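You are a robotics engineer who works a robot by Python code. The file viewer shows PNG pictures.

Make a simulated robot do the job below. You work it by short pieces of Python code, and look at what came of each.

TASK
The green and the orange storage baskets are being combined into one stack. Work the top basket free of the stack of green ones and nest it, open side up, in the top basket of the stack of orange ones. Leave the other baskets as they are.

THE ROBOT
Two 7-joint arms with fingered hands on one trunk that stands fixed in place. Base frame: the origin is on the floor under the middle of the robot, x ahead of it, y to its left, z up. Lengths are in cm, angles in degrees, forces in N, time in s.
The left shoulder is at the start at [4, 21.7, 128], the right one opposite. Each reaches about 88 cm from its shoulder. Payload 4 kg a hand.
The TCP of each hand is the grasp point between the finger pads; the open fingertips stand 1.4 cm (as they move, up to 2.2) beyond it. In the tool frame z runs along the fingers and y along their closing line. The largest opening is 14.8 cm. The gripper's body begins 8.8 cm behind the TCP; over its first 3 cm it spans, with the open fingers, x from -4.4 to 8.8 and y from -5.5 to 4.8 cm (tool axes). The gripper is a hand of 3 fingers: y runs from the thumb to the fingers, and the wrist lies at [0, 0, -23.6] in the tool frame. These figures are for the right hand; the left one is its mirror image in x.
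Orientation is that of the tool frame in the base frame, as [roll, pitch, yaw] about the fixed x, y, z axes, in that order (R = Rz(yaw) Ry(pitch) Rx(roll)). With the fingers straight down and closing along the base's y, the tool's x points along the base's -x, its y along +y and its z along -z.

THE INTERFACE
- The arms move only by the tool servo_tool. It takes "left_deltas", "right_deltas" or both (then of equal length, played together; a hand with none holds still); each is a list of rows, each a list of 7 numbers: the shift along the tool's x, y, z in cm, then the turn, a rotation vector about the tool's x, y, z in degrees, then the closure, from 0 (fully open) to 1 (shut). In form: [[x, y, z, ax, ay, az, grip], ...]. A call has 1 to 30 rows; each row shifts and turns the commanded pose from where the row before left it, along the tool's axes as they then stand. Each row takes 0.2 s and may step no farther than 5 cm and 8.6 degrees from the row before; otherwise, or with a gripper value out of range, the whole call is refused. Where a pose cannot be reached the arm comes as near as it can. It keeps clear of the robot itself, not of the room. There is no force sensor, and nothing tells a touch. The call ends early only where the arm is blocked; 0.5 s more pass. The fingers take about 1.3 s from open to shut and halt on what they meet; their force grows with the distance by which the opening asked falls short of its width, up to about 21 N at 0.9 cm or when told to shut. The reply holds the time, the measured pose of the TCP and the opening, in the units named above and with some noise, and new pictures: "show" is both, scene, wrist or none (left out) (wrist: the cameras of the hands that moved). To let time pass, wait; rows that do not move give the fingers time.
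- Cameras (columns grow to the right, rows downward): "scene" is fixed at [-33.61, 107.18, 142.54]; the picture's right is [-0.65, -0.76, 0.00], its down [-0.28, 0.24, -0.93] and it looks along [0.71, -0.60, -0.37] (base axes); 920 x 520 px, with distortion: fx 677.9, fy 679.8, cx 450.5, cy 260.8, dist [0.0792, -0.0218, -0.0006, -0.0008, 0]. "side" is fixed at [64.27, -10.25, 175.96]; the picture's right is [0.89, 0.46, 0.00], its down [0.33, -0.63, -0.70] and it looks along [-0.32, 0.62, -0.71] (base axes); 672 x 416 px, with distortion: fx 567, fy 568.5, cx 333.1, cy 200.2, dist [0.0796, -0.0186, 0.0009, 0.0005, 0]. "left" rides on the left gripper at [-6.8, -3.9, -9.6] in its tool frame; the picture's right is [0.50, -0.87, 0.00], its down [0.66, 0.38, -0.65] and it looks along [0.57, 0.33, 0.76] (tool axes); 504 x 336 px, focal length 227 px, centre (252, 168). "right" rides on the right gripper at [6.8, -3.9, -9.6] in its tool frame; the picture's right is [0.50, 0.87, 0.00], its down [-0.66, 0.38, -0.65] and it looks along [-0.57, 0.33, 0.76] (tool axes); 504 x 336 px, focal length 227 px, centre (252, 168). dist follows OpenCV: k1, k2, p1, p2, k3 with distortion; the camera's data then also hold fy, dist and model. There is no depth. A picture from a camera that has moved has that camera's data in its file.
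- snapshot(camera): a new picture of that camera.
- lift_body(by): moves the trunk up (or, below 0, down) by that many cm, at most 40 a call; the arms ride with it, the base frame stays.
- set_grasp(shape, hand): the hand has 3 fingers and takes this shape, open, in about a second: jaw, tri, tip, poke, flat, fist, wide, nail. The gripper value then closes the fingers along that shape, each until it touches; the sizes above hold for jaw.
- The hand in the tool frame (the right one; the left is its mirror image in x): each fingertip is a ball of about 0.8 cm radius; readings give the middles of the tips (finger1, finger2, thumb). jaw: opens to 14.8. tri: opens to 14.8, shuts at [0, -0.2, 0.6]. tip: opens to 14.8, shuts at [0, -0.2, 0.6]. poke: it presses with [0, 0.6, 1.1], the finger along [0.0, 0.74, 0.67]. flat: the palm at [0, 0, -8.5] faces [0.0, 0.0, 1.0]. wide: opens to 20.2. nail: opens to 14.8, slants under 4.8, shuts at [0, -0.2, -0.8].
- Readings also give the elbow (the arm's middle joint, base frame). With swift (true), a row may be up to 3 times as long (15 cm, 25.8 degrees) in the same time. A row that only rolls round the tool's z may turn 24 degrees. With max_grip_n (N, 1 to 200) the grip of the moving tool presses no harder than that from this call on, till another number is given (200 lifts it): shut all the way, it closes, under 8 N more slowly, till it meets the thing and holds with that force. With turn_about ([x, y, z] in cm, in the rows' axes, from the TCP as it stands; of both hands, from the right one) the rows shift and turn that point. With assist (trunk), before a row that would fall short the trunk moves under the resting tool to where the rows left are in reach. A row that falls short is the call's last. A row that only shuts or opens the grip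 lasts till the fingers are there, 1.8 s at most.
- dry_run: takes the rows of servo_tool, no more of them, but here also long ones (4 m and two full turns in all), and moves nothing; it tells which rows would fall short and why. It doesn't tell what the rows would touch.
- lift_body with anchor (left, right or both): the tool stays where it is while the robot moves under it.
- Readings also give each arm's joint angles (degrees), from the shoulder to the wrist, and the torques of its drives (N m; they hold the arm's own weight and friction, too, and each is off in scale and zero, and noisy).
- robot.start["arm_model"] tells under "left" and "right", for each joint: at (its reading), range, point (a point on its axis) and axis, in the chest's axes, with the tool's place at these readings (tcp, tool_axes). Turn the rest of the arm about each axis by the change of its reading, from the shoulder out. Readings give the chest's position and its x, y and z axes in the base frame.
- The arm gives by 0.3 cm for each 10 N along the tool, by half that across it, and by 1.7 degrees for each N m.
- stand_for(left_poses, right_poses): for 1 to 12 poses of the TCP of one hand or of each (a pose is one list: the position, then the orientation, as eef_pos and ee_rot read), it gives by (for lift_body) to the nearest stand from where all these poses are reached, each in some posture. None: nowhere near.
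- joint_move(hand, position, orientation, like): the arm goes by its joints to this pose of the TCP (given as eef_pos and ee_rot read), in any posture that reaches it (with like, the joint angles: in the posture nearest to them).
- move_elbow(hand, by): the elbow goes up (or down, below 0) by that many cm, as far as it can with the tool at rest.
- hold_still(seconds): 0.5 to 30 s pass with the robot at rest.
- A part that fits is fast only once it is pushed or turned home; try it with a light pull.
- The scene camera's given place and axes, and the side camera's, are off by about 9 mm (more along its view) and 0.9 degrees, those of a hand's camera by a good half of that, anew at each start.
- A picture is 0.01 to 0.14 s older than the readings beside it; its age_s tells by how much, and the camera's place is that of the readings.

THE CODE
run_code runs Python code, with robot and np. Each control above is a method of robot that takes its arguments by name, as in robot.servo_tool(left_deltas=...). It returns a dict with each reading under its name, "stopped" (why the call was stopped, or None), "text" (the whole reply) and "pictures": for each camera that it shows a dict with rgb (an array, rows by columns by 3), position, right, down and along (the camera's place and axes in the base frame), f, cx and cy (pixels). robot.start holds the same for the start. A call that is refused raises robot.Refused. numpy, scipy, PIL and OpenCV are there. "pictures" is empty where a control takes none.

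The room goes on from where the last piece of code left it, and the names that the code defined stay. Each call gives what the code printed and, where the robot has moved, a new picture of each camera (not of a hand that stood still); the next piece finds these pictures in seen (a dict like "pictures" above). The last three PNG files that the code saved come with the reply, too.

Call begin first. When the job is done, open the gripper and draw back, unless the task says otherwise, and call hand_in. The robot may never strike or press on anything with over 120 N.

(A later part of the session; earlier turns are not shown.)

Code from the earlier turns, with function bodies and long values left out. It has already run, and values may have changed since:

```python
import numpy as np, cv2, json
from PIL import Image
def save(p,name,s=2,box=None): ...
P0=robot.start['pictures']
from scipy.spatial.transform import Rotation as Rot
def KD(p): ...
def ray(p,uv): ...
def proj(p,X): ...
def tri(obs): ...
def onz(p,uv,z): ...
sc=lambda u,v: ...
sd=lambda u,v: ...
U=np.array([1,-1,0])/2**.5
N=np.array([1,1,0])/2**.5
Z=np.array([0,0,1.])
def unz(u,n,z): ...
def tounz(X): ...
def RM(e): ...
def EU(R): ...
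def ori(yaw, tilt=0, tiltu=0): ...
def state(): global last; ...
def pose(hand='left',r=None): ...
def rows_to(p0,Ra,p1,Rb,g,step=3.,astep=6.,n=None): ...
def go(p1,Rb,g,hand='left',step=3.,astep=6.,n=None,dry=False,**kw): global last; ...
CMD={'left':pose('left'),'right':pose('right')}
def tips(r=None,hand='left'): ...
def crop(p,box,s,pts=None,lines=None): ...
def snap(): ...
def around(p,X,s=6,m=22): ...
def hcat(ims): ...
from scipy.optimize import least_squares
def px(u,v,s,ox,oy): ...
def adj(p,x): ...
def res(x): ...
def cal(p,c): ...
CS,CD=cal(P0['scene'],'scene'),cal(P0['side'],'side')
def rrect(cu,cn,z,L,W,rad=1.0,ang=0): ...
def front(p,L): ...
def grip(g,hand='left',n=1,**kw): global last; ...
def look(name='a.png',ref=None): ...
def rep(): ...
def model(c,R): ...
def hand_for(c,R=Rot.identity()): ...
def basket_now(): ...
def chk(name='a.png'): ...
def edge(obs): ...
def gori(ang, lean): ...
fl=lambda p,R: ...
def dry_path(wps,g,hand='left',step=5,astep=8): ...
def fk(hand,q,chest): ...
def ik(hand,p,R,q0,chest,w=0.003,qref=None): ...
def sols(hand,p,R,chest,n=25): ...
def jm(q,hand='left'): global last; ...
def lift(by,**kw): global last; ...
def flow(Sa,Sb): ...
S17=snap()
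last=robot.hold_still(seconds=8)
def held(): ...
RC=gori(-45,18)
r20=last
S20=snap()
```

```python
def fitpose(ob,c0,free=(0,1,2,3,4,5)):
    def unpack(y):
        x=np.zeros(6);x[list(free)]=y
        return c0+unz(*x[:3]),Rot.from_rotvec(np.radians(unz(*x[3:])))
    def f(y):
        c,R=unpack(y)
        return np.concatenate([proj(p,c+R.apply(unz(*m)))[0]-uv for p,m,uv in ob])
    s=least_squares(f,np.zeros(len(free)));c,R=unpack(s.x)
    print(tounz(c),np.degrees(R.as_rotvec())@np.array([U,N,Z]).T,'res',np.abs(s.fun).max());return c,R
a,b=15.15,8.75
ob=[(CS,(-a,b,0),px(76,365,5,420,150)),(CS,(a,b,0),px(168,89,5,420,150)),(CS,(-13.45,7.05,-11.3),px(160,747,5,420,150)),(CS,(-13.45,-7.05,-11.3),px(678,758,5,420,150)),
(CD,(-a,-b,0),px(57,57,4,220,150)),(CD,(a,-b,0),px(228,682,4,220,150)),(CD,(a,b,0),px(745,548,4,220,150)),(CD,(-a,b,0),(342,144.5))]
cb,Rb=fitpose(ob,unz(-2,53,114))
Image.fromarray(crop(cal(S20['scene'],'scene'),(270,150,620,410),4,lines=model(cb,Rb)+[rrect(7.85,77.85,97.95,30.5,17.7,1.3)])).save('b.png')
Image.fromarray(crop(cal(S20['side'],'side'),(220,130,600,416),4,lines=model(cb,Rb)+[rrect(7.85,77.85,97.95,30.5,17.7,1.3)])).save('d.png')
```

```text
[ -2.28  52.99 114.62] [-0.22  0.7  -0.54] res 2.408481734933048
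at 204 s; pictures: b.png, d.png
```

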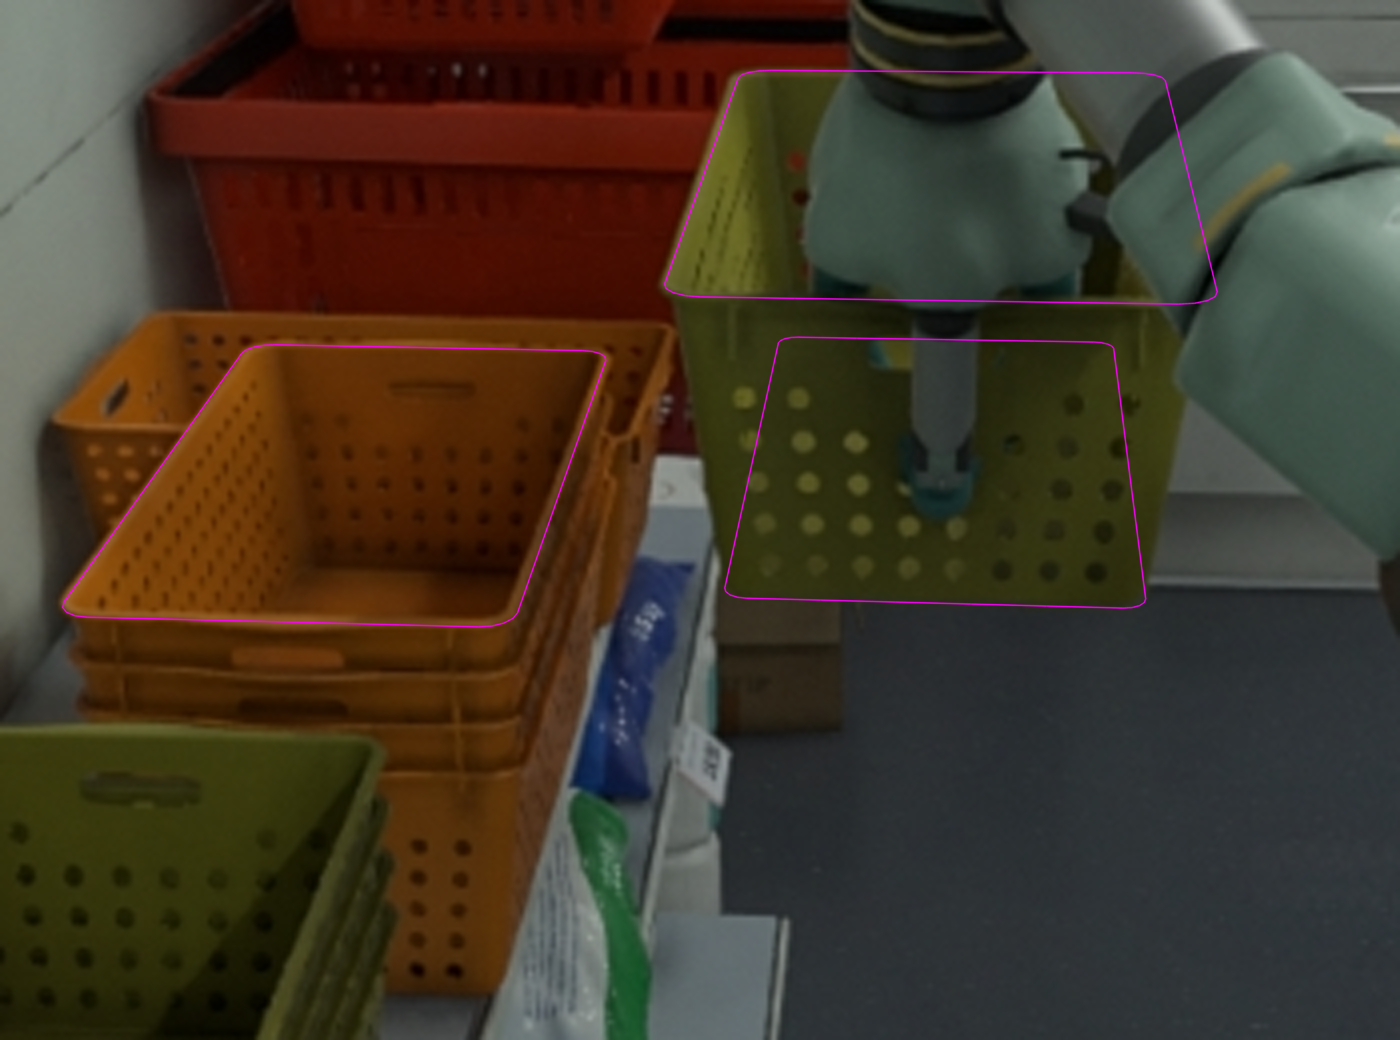

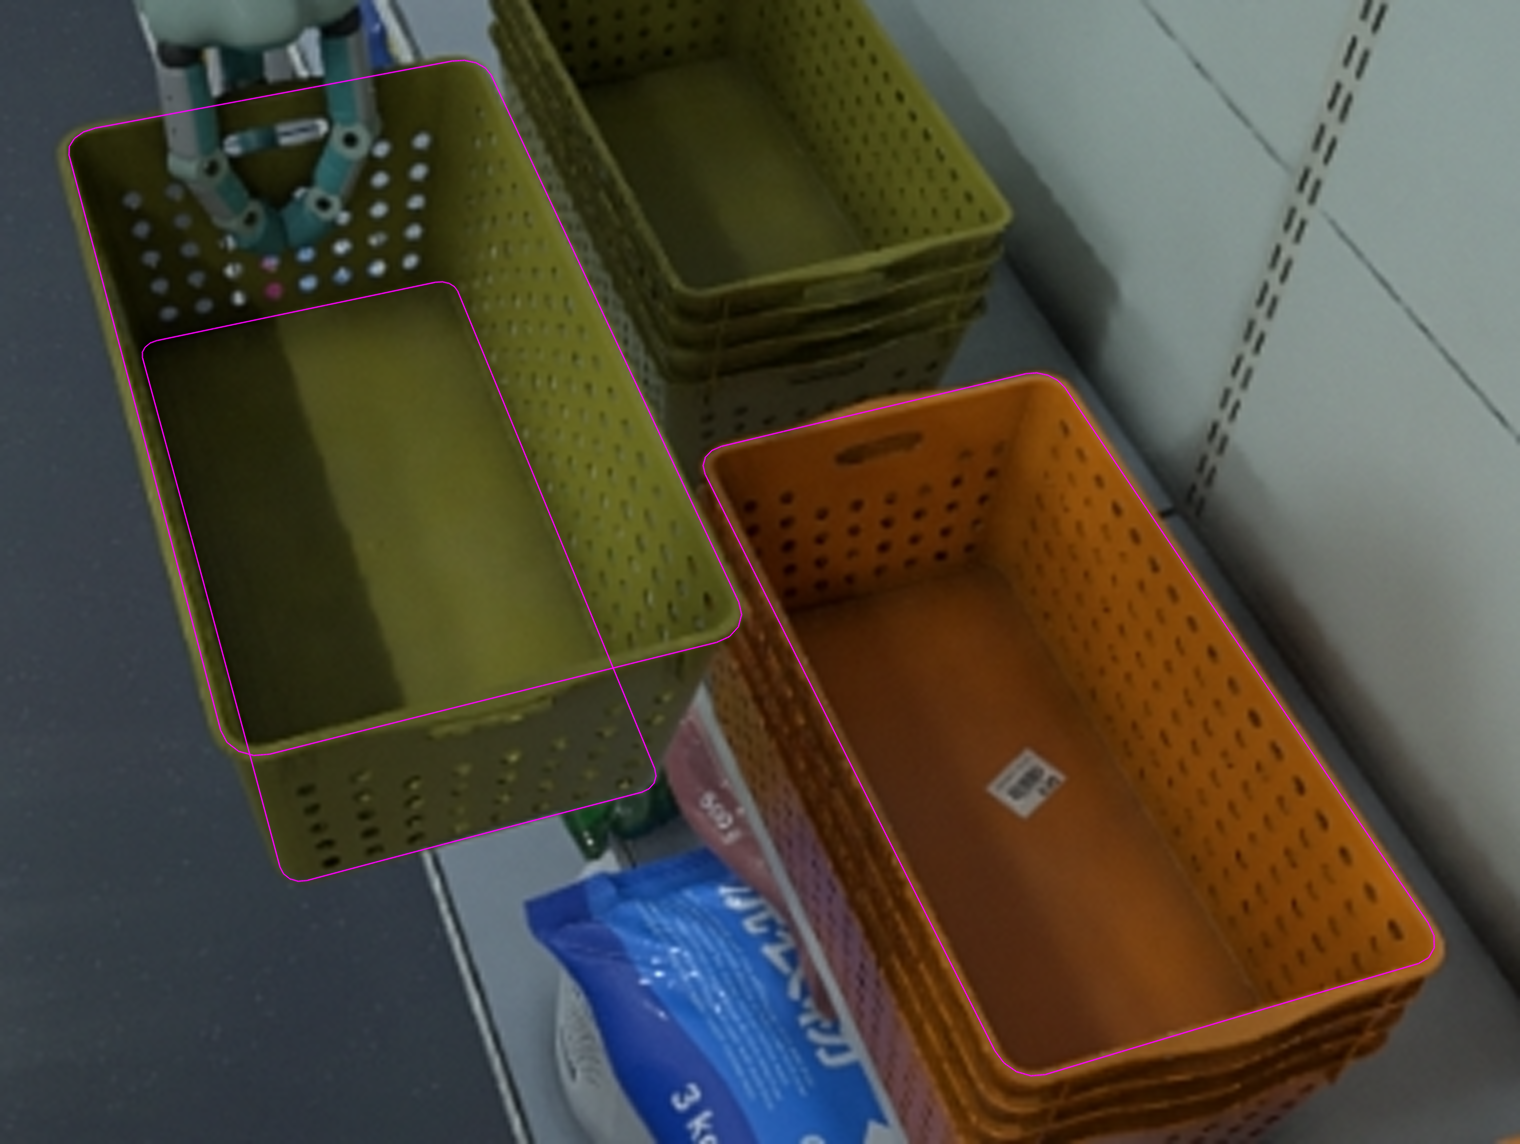

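```python
p20,R20=pose('left',r20); cb=cb-0.1*N
tH=Rb.inv().apply(p20-cb); RH=Rb.inv()*R20
OC=unz(7.95,77.9,0)
O=[rrect(7.95,77.9,97.95,30.5,17.7,1.3)]
go(*hand_for(OC+114.3*Z),1.0,step=1.2); print(tounz(last['left_elbow']),last['left_joint angles'],last['left_fingertips'])
state(); S21=chk()
```

```text
left unz [ -5.8   76.95 108.99] err 0.79 cm 0.4 deg gap 0.0 tq [10.85, 10.52, 5.53, -1.51, 0.39, -0.25, 0.24]
[-26.26  51.85 133.93] [-54.2, 111.9, 41.7, 63.1, -82.1, 86.3, 95.3] [[-0.51, 0.37, 0.65], [0.48, 0.37, 0.52], [0.01, -0.78, 0.61]]
basket [  8.46  77.35 114.48] [ 0.18  0.3  -0.25]
at 210 s; pictures: scene, left, side, a.png, b.png
```

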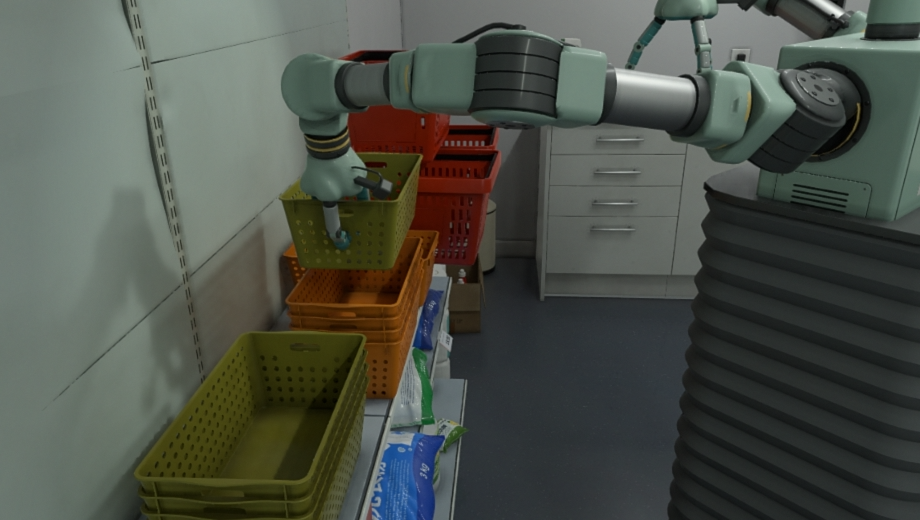

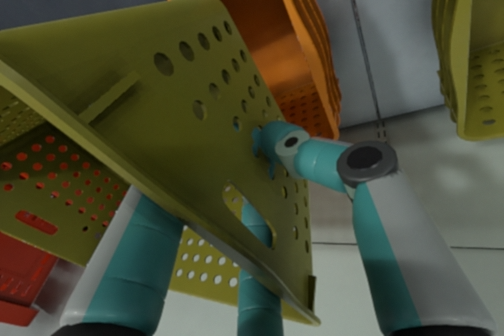

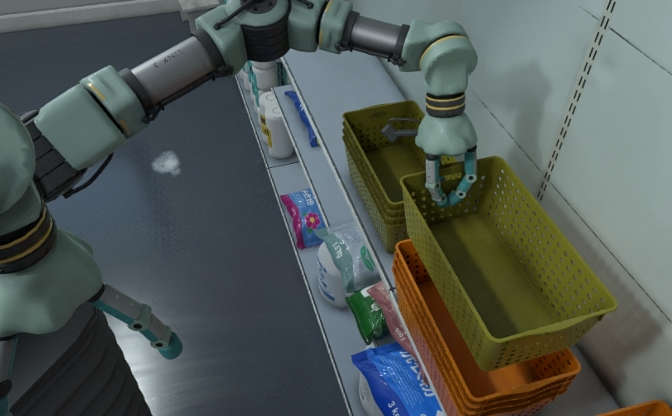

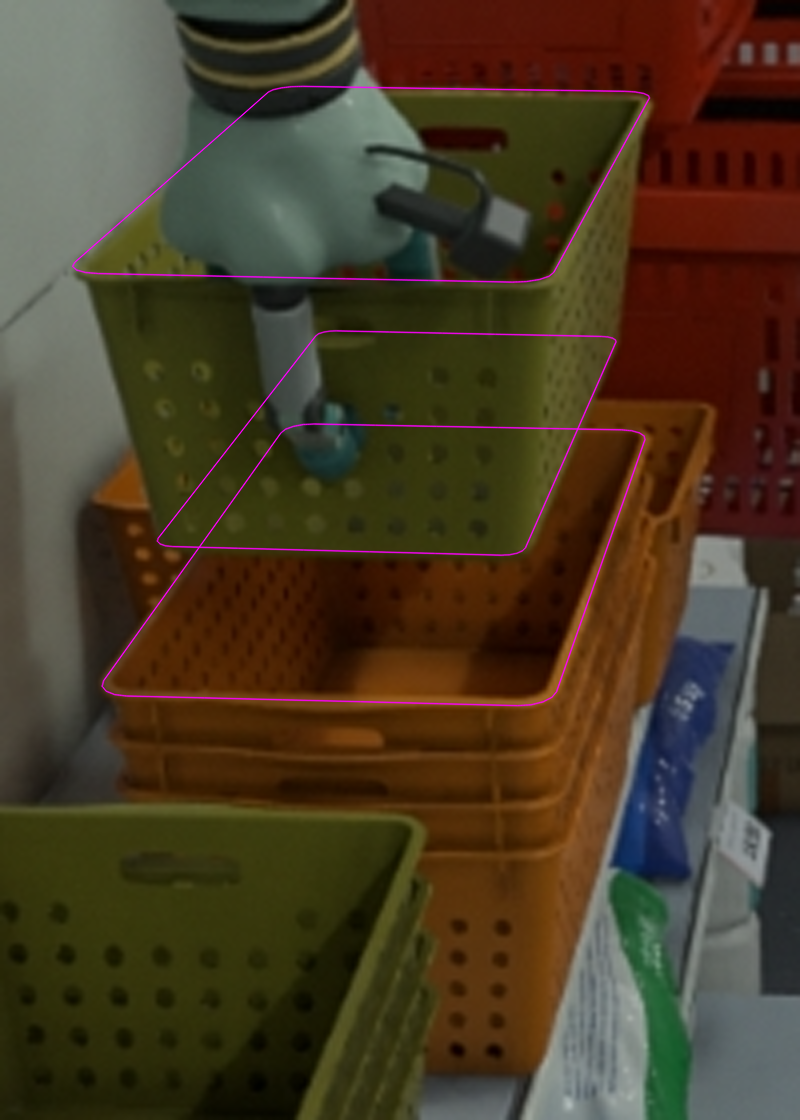

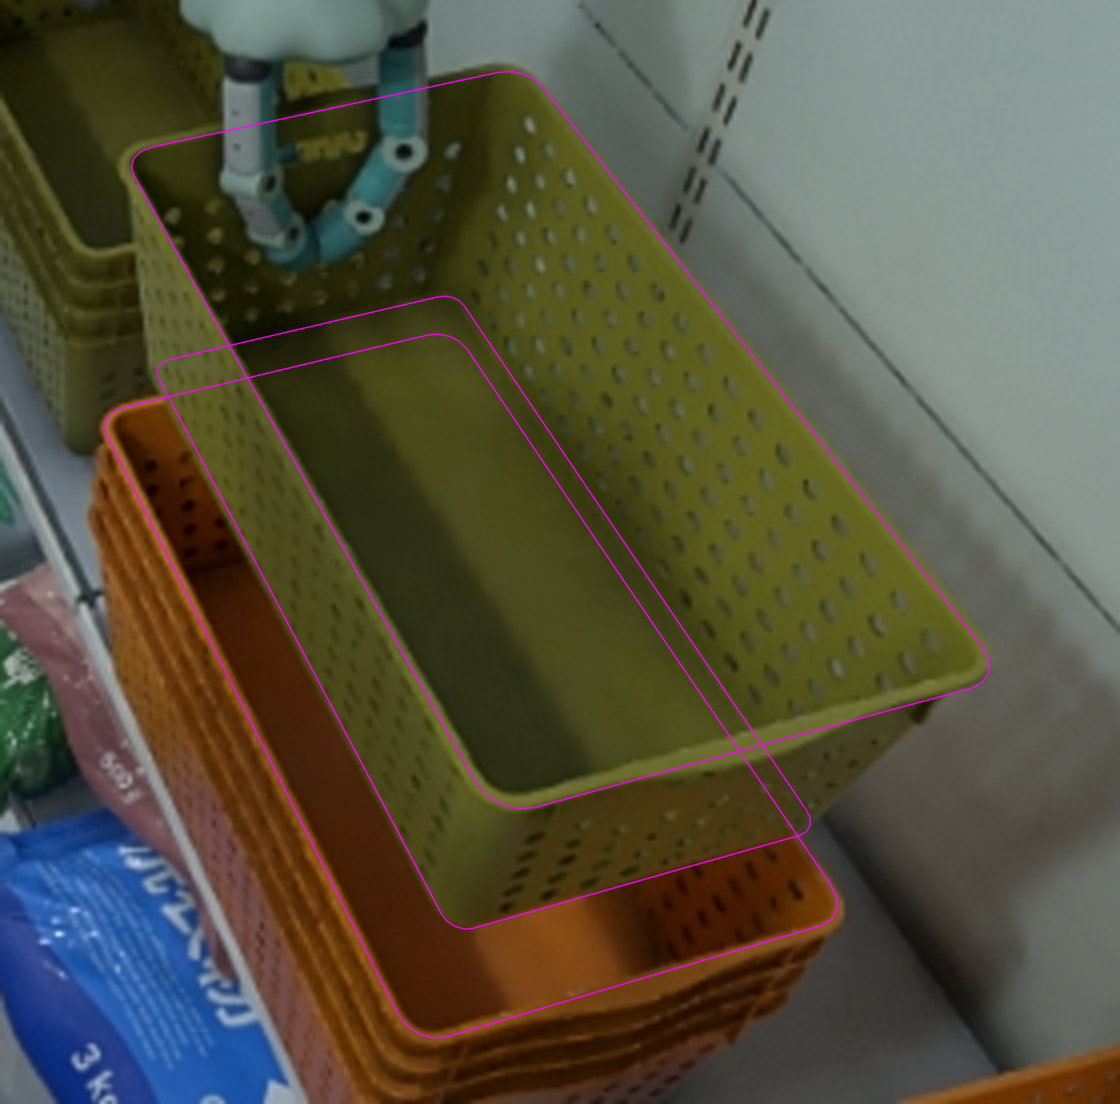

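```python
off=unz(-0.4,0.65,-0.15)
go(*hand_for(OC+off+110.2*Z),1.0,step=0.6)
state(); S22=chk(); print(tounz(last['left_elbow']))
```

```text
left unz [ -6.15  77.67 104.78] err 0.79 cm 0.4 deg gap 0.0 tq [12.21, 9.76, 4.39, -1.98, 0.29, -0.18, 0.29]
basket [  8.12  77.96 110.27] [ 0.08  0.3  -0.25]
[-24.71  52.12 133.54]
at 212 s; pictures: scene, left, side, a.png, b.png
```

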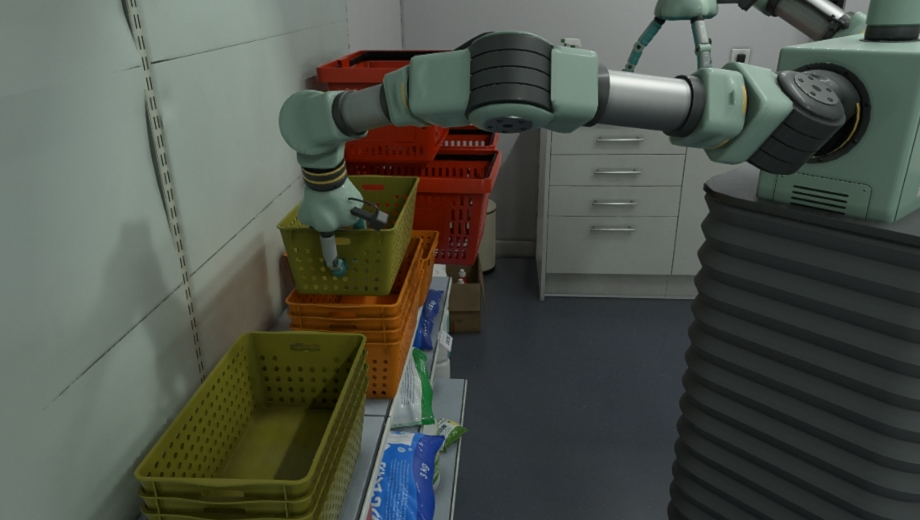

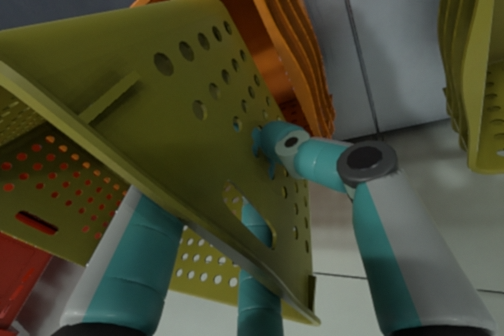

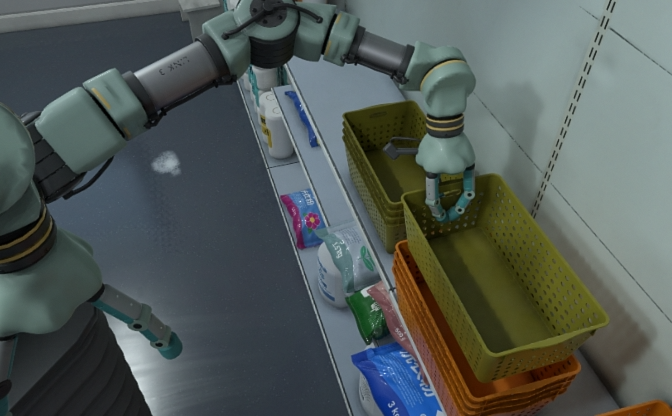

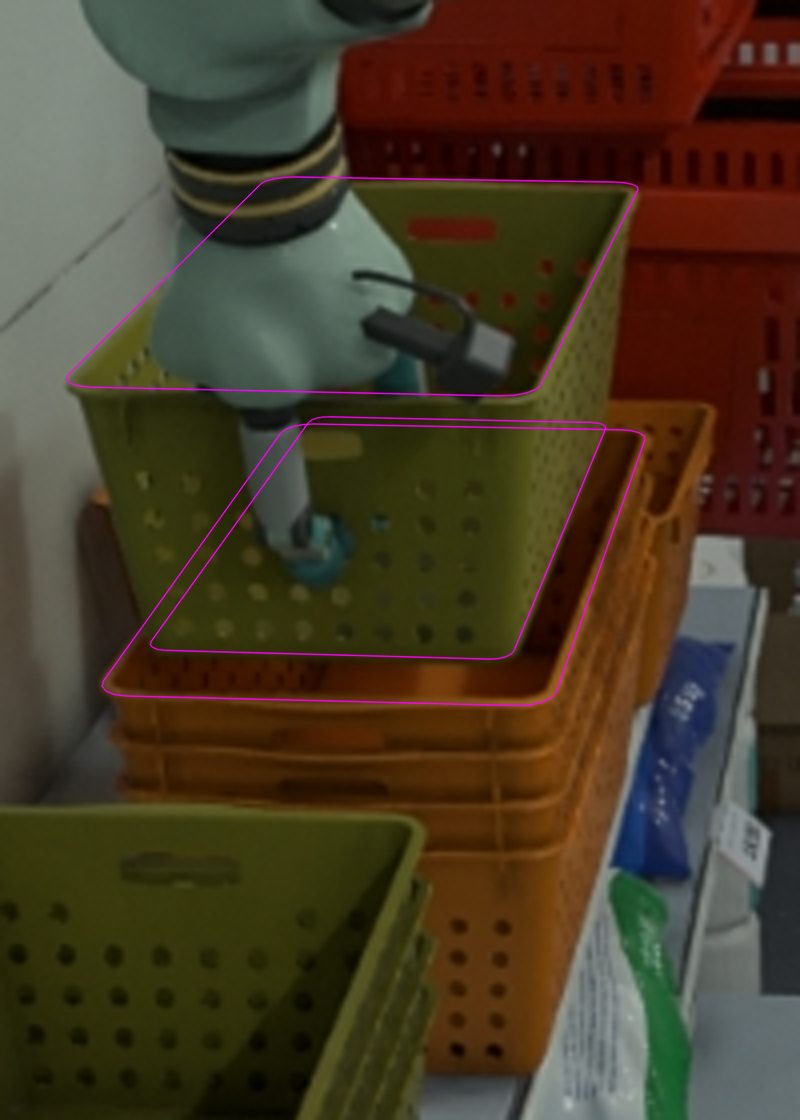

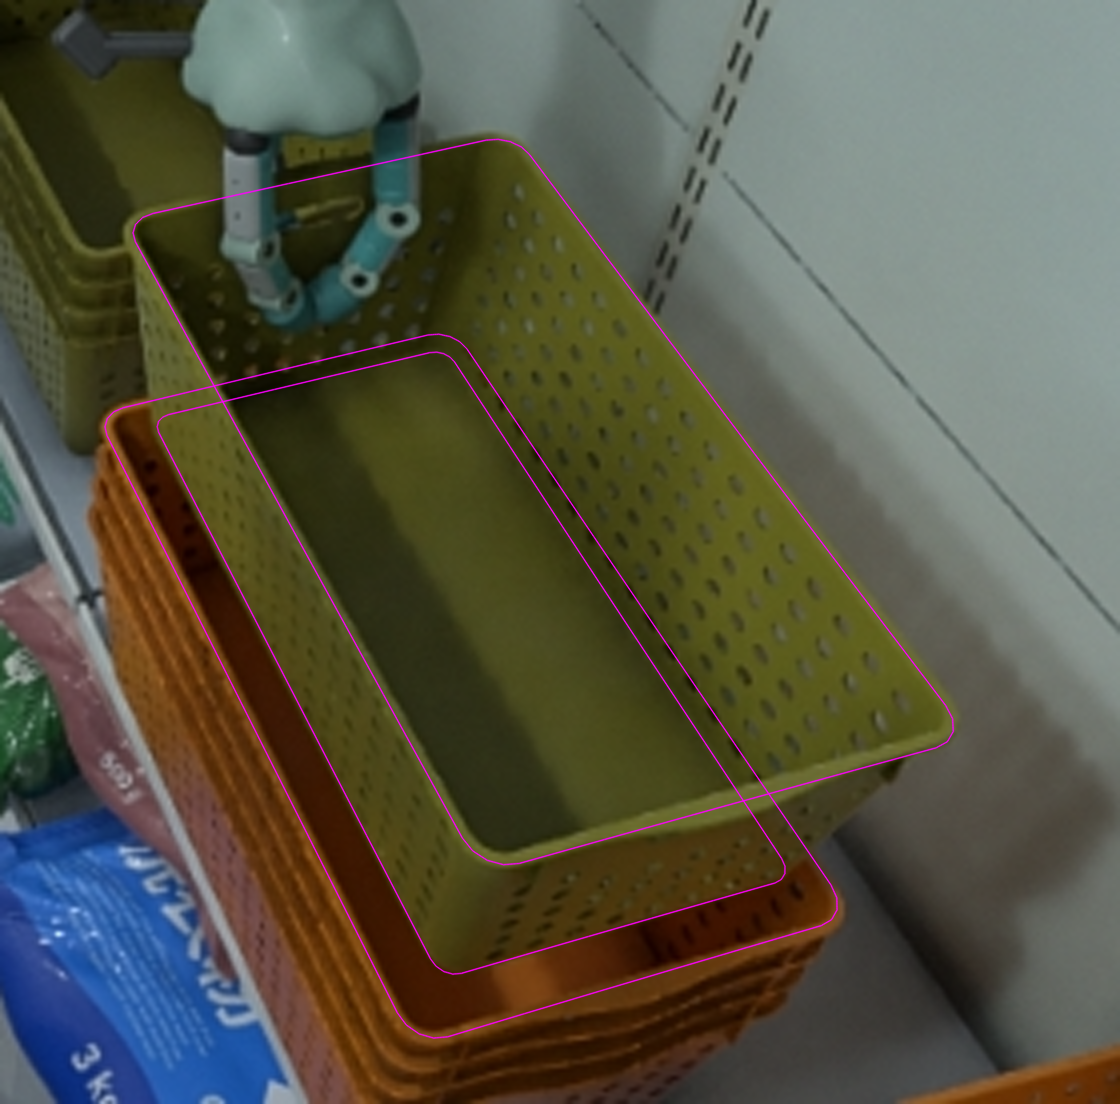

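```python
p,R=CMD['left']
go(p-4.2*Z,R,1.0,step=0.4)
p,R=CMD['left']
go(p,Rot.from_rotvec(np.radians(5)*N)*R,1.0,astep=0.7)
state(); S23=chk(); print(tounz(tips()))
```

```text
left unz [ -6.28  77.63 100.29] err 0.66 cm 0.4 deg gap 0.0 tq [11.76, 8.75, 4.24, -2.51, 0.47, -0.28, 0.24]
left unz [ -6.22  77.71 100.51] err 0.69 cm 0.5 deg gap 0.0 tq [12.21, 8.92, 3.88, -2.87, 0.38, -0.06, 0.2]
basket [  8.37  78.11 104.71] [ 0.04  5.4  -0.29]
[[ -5.83  77.28  99.9 ]
 [ -5.86  78.27 100.04]
 [ -6.96  77.8   99.69]]
at 218 s; pictures: scene, left, side, a.png, b.png
```

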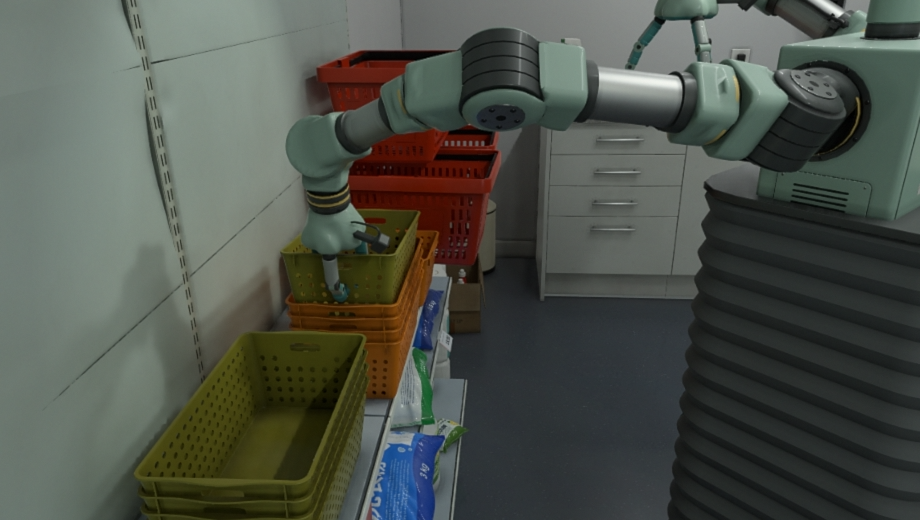

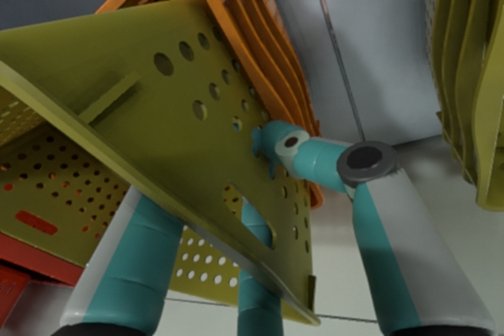

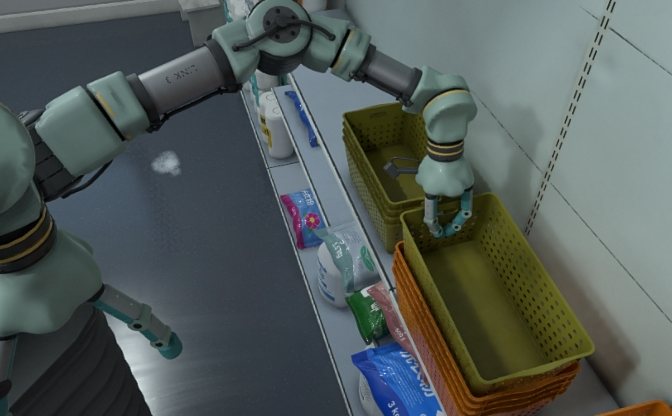

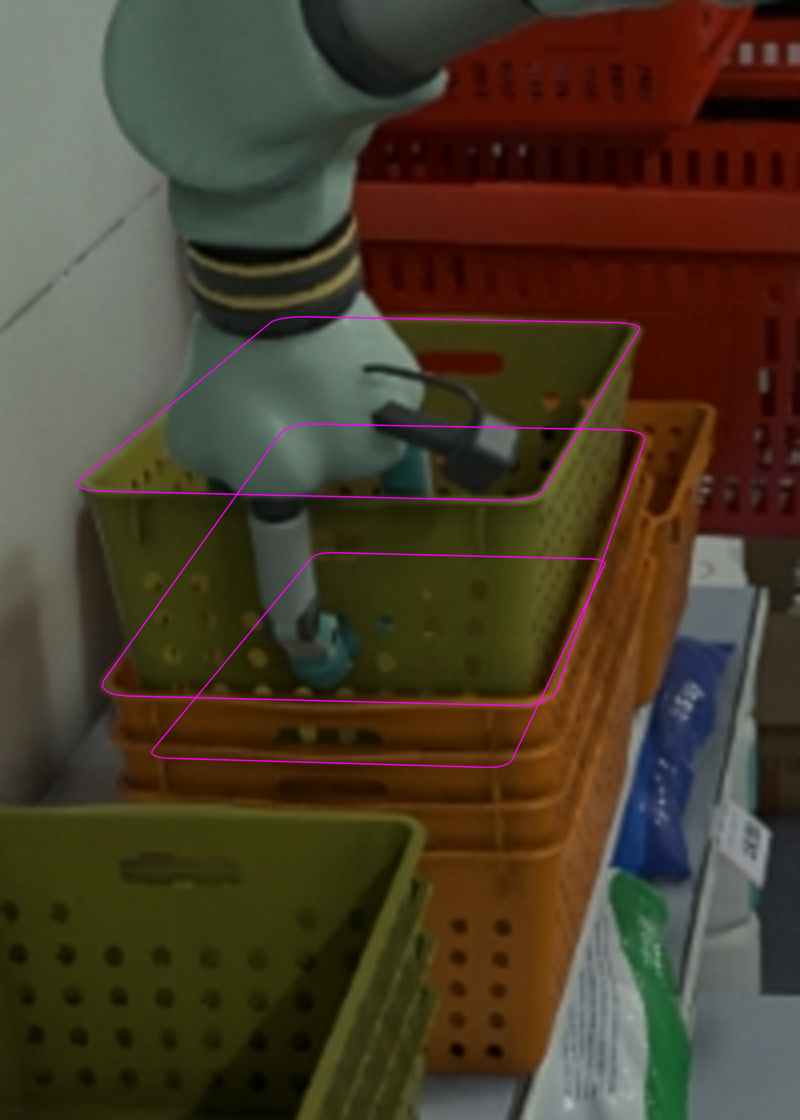

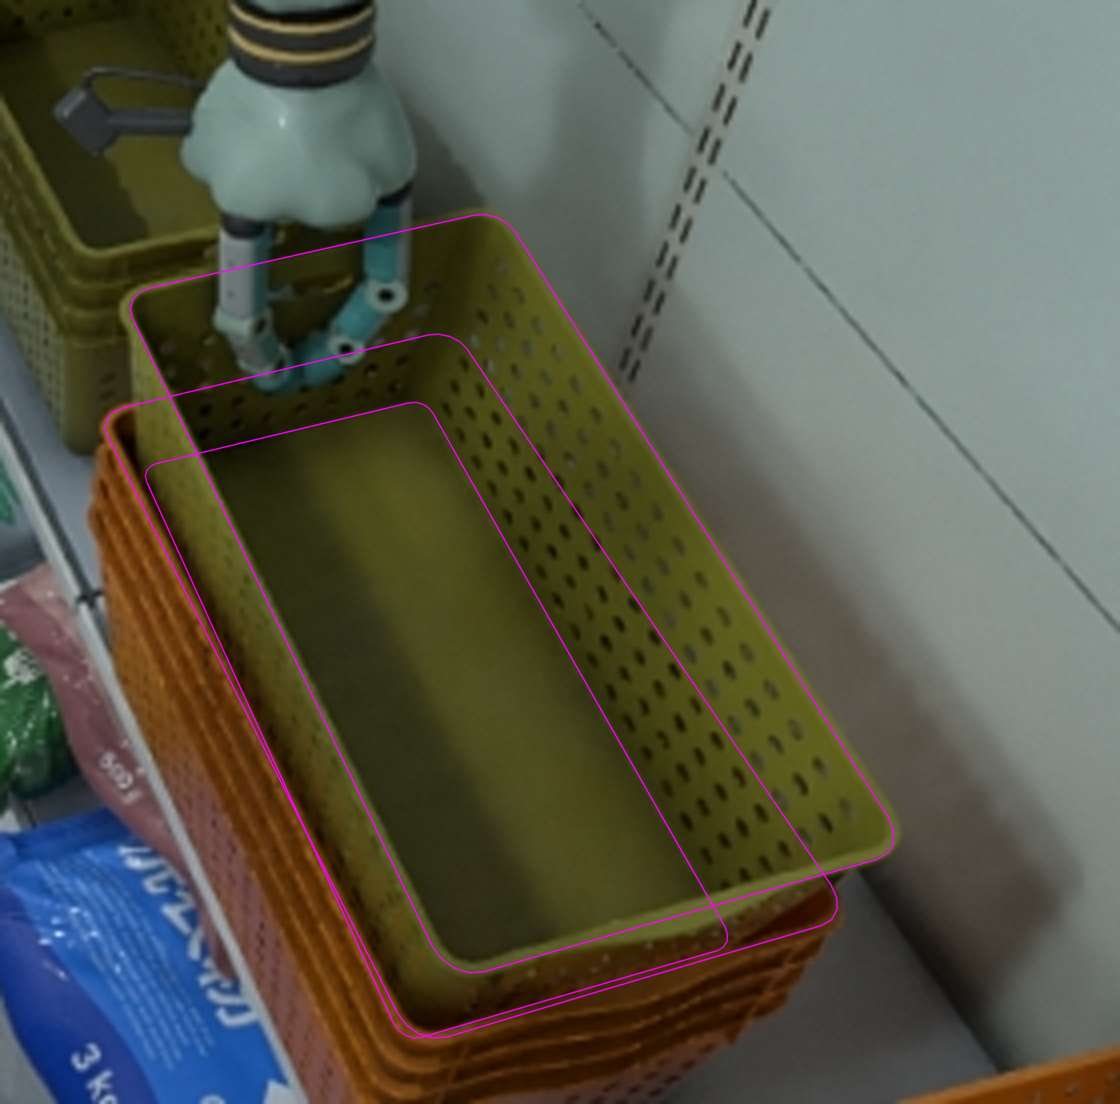

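```python
def view():
    S=snap()
    a=crop(cal(S['scene'],'scene'),(260,170,460,410),4)
    b=crop(cal(S['side'],'side'),(370,176,620,416),4)
    Image.fromarray(hcat([a,b])).save('a.png'); return S
grip(0.96,n=3)
grip(0.92,n=3)
S24=view()
```

```text
g 0.96 gap 0.79 r [0.86 0.98 1.2 ] z [0.54 0.5  0.5 ] tcp [ -6.29  77.76 100.47] None
g 0.92 gap 1.25 r [1.06 1.13 1.46] z [0.48 0.49 0.47] tcp [ -6.36  77.75 100.48] None
at 221 s; pictures: scene, left, side, a.png
```

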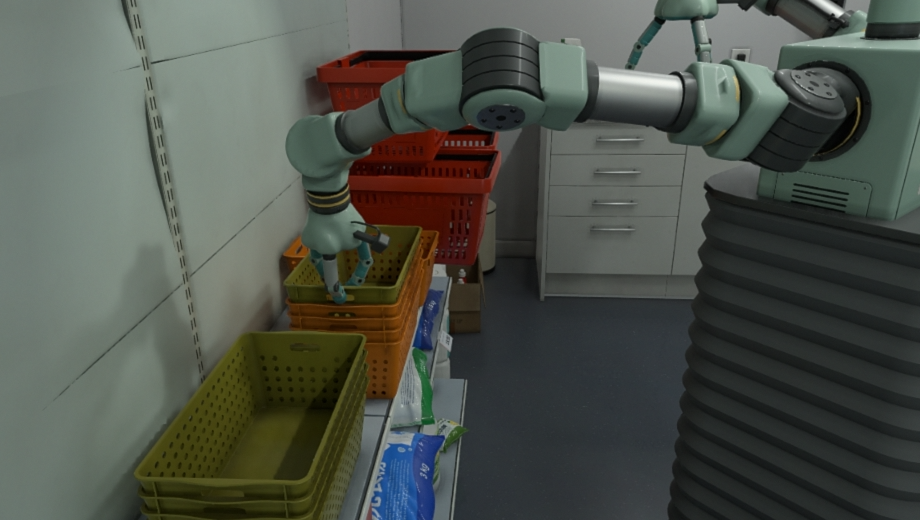

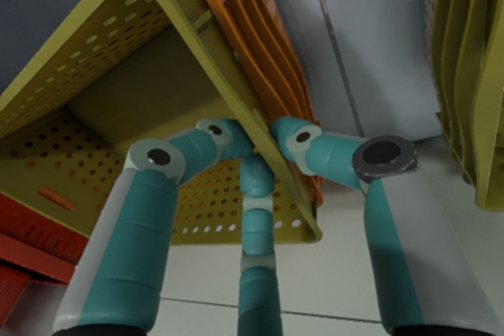

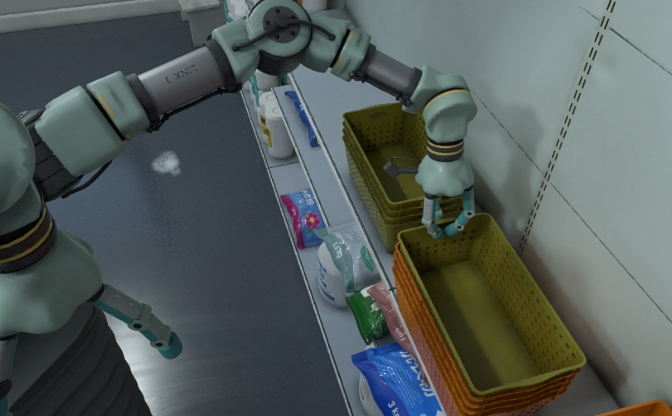

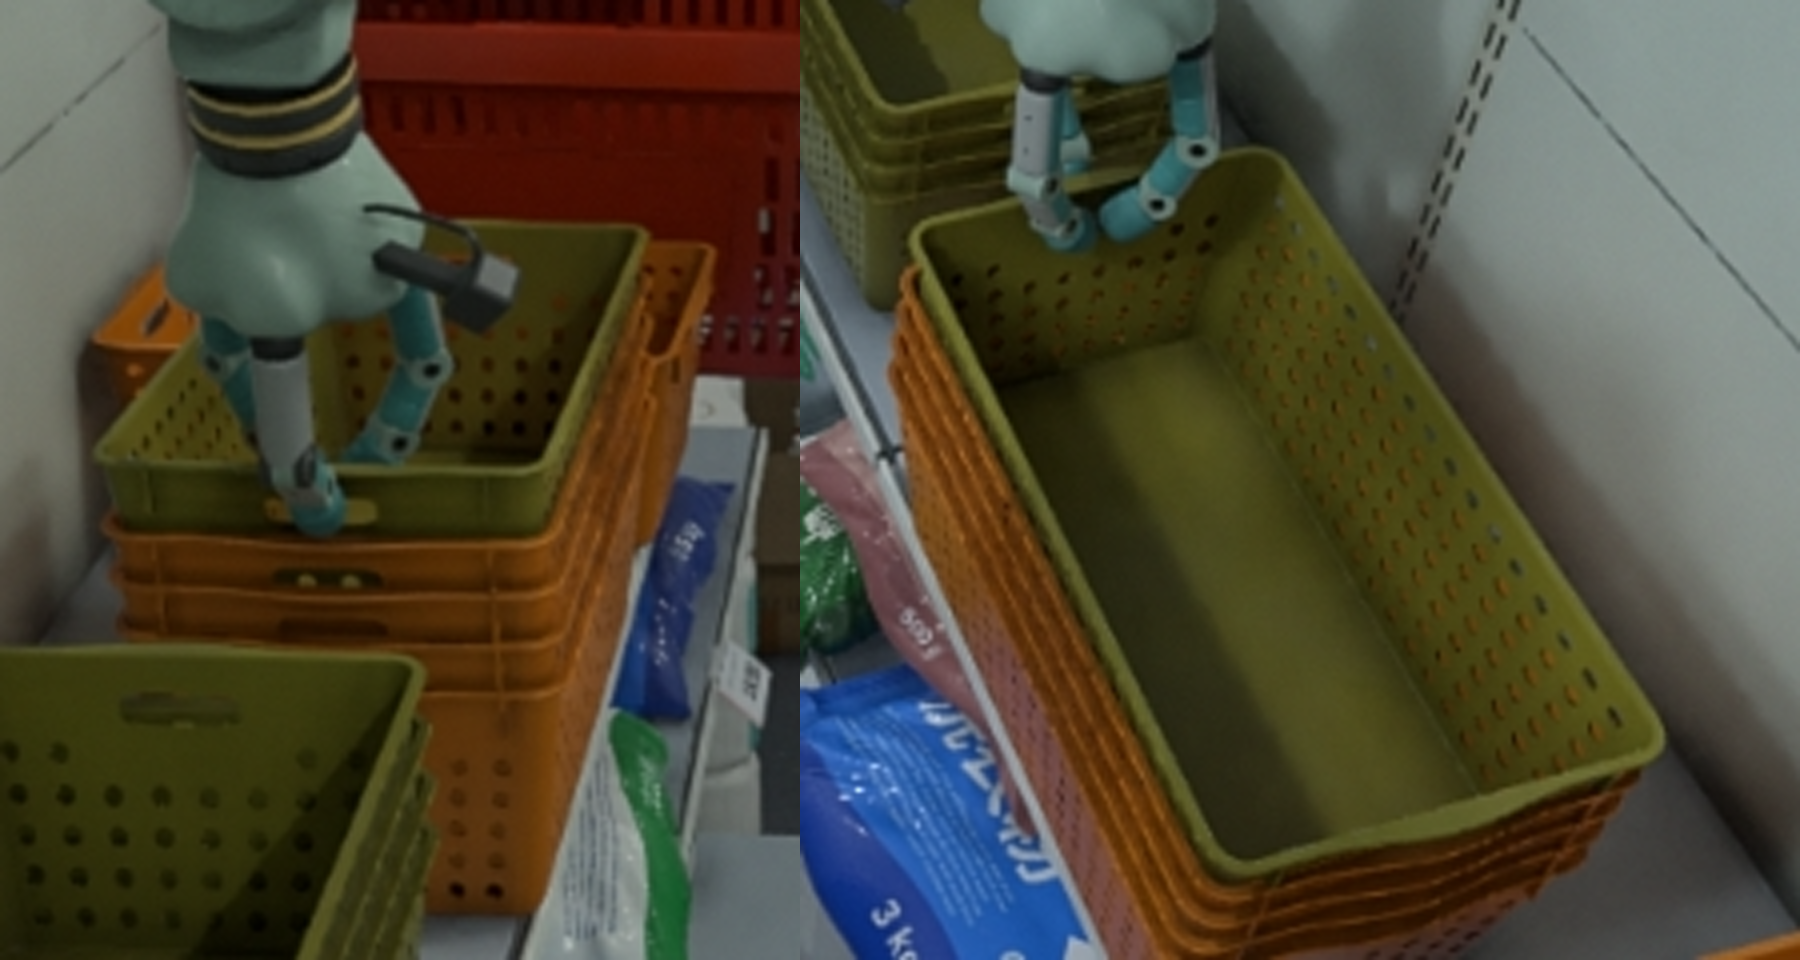

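```python
for g in [0.85,0.75,0.65,0.55]: grip(g,n=2)
state(); print(tounz(tips())); S25=view()
```

```text
g 0.85 gap 2.43 r [1.93 1.81 2.13] z [0.54 0.58 0.59] tcp [ -6.16  77.77 100.52] None
g 0.75 gap 3.82 r [2.59 2.64 2.7 ] z [0.58 0.59 0.6 ] tcp [ -6.19  77.77 100.54] None
g 0.65 gap 5.16 r [3.39 3.33 3.35] z [0.54 0.69 0.58] tcp [ -6.19  77.77 100.53] None
g 0.55 gap 6.69 r [4.15 4.08 4.13] z [0.61 0.67 0.6 ] tcp [ -6.19  77.77 100.53] None
[[ -4.05  74.17 100.36]
 [ -4.06  81.32 100.37]
 [-10.08  77.74  99.02]]
at 225 s; pictures: scene, left, side, a.png
```

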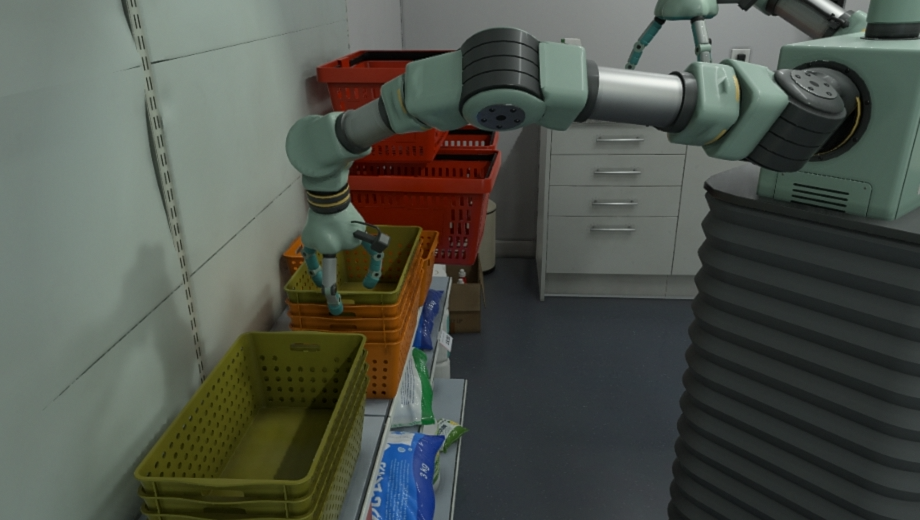

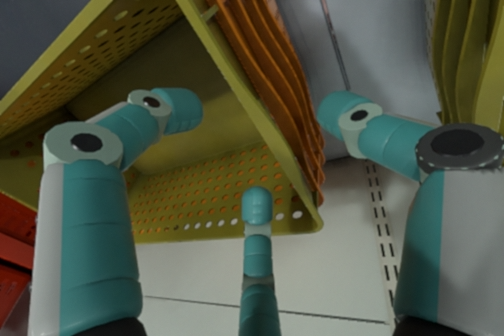

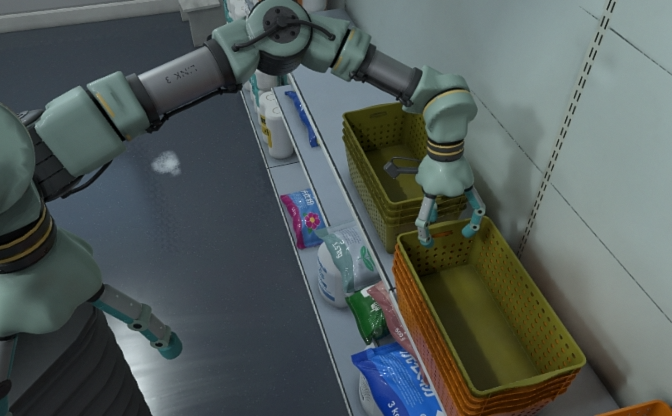

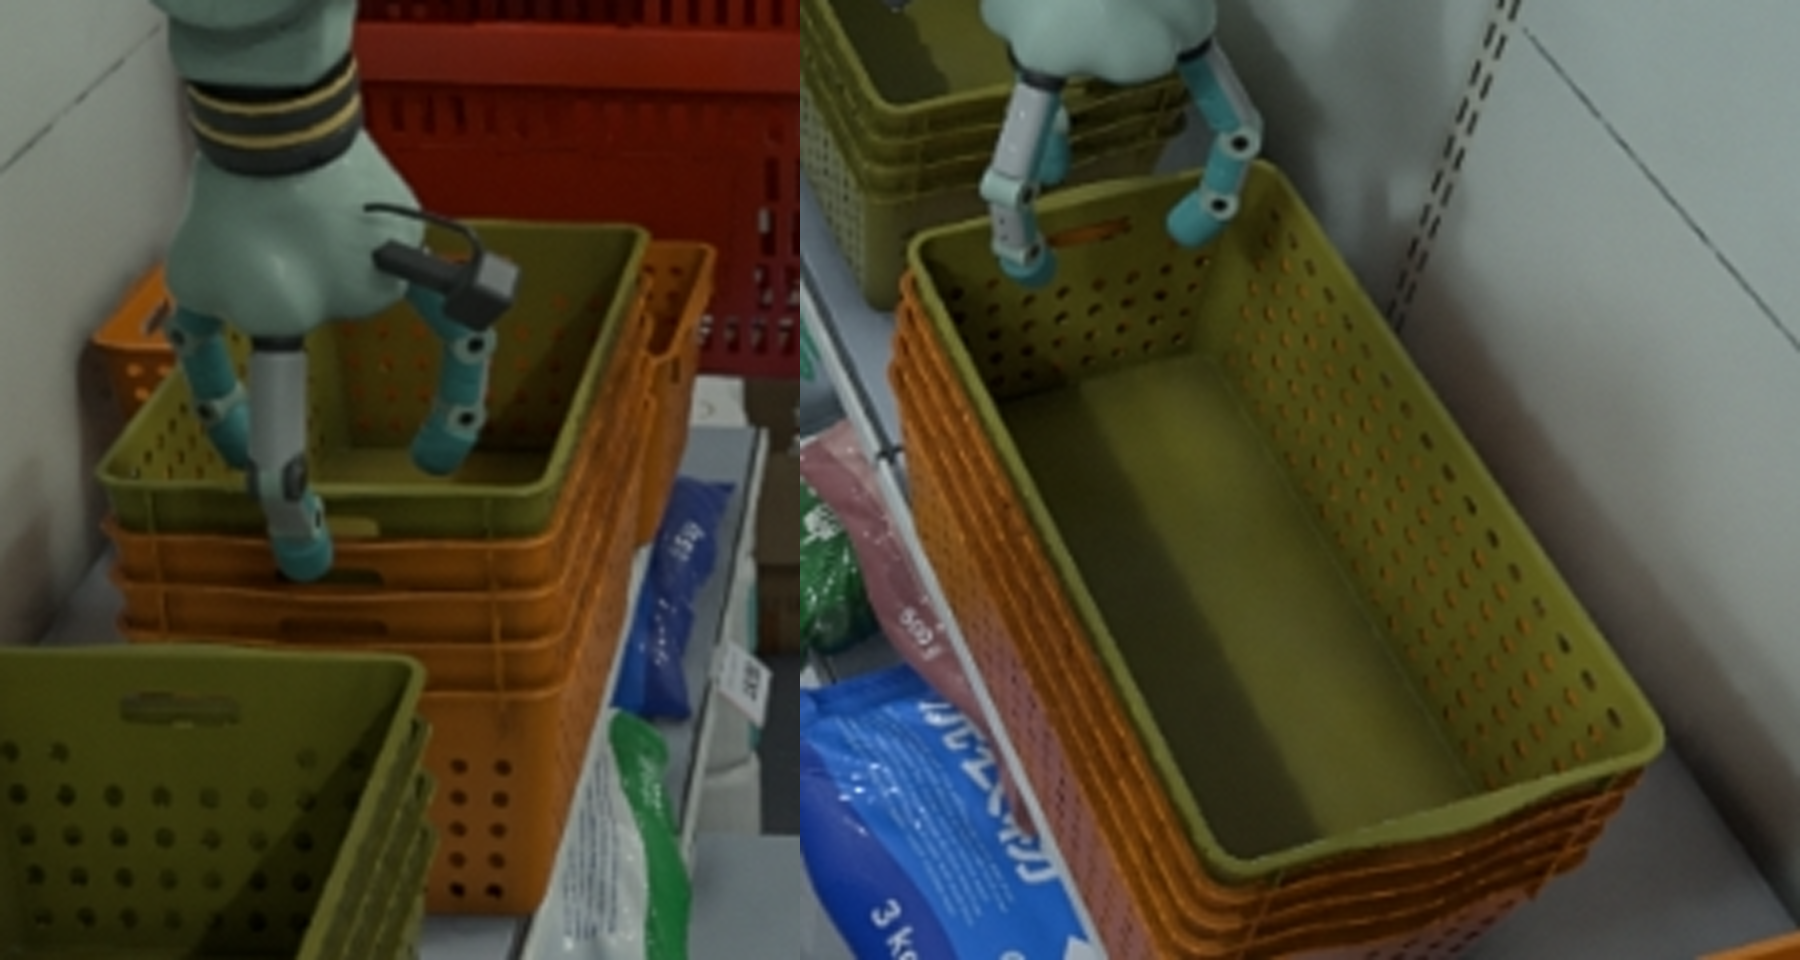

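```python
p,R=CMD['left']
go(p+12*Z-0.5*U,R,0.55,step=1.0)
go(unz(-12,54,120),gori(-45,8),0.0,step=2.5)
last=robot.hold_still(seconds=3); S26=snap()
L=[rrect(7.95,77.9,100.1,30.5,17.7,1.3),rrect(-31.75,80.6,98.0,30.5,17.7,1.3)]
Image.fromarray(crop(cal(S26['scene'],'scene'),(100,200,500,520),3,lines=L)).save('a.png')
Image.fromarray(crop(cal(S26['side'],'side'),(320,70,672,416),3,lines=L)).save('b.png')
q=robot.snapshot(camera='right')['pictures']['right']
save(np.vstack([P0['right']['rgb'],q['rgb']]),'d.png',2)
```

```text
left unz [ -6.76  77.43 112.55] err 0.89 cm 0.4 deg gap 6.69 tq [11.98, 12.32, 2.93, -2.59, 0.01, -0.04, 0.23]
left unz [-11.63  53.51 120.18] err 0.64 cm 0.4 deg gap 14.79 tq [2.02, 13.16, 4.63, -2.66, 0.09, -0.07, 0.16]
at 233 s; pictures: scene, left, side, a.png, b.png, d.png
```

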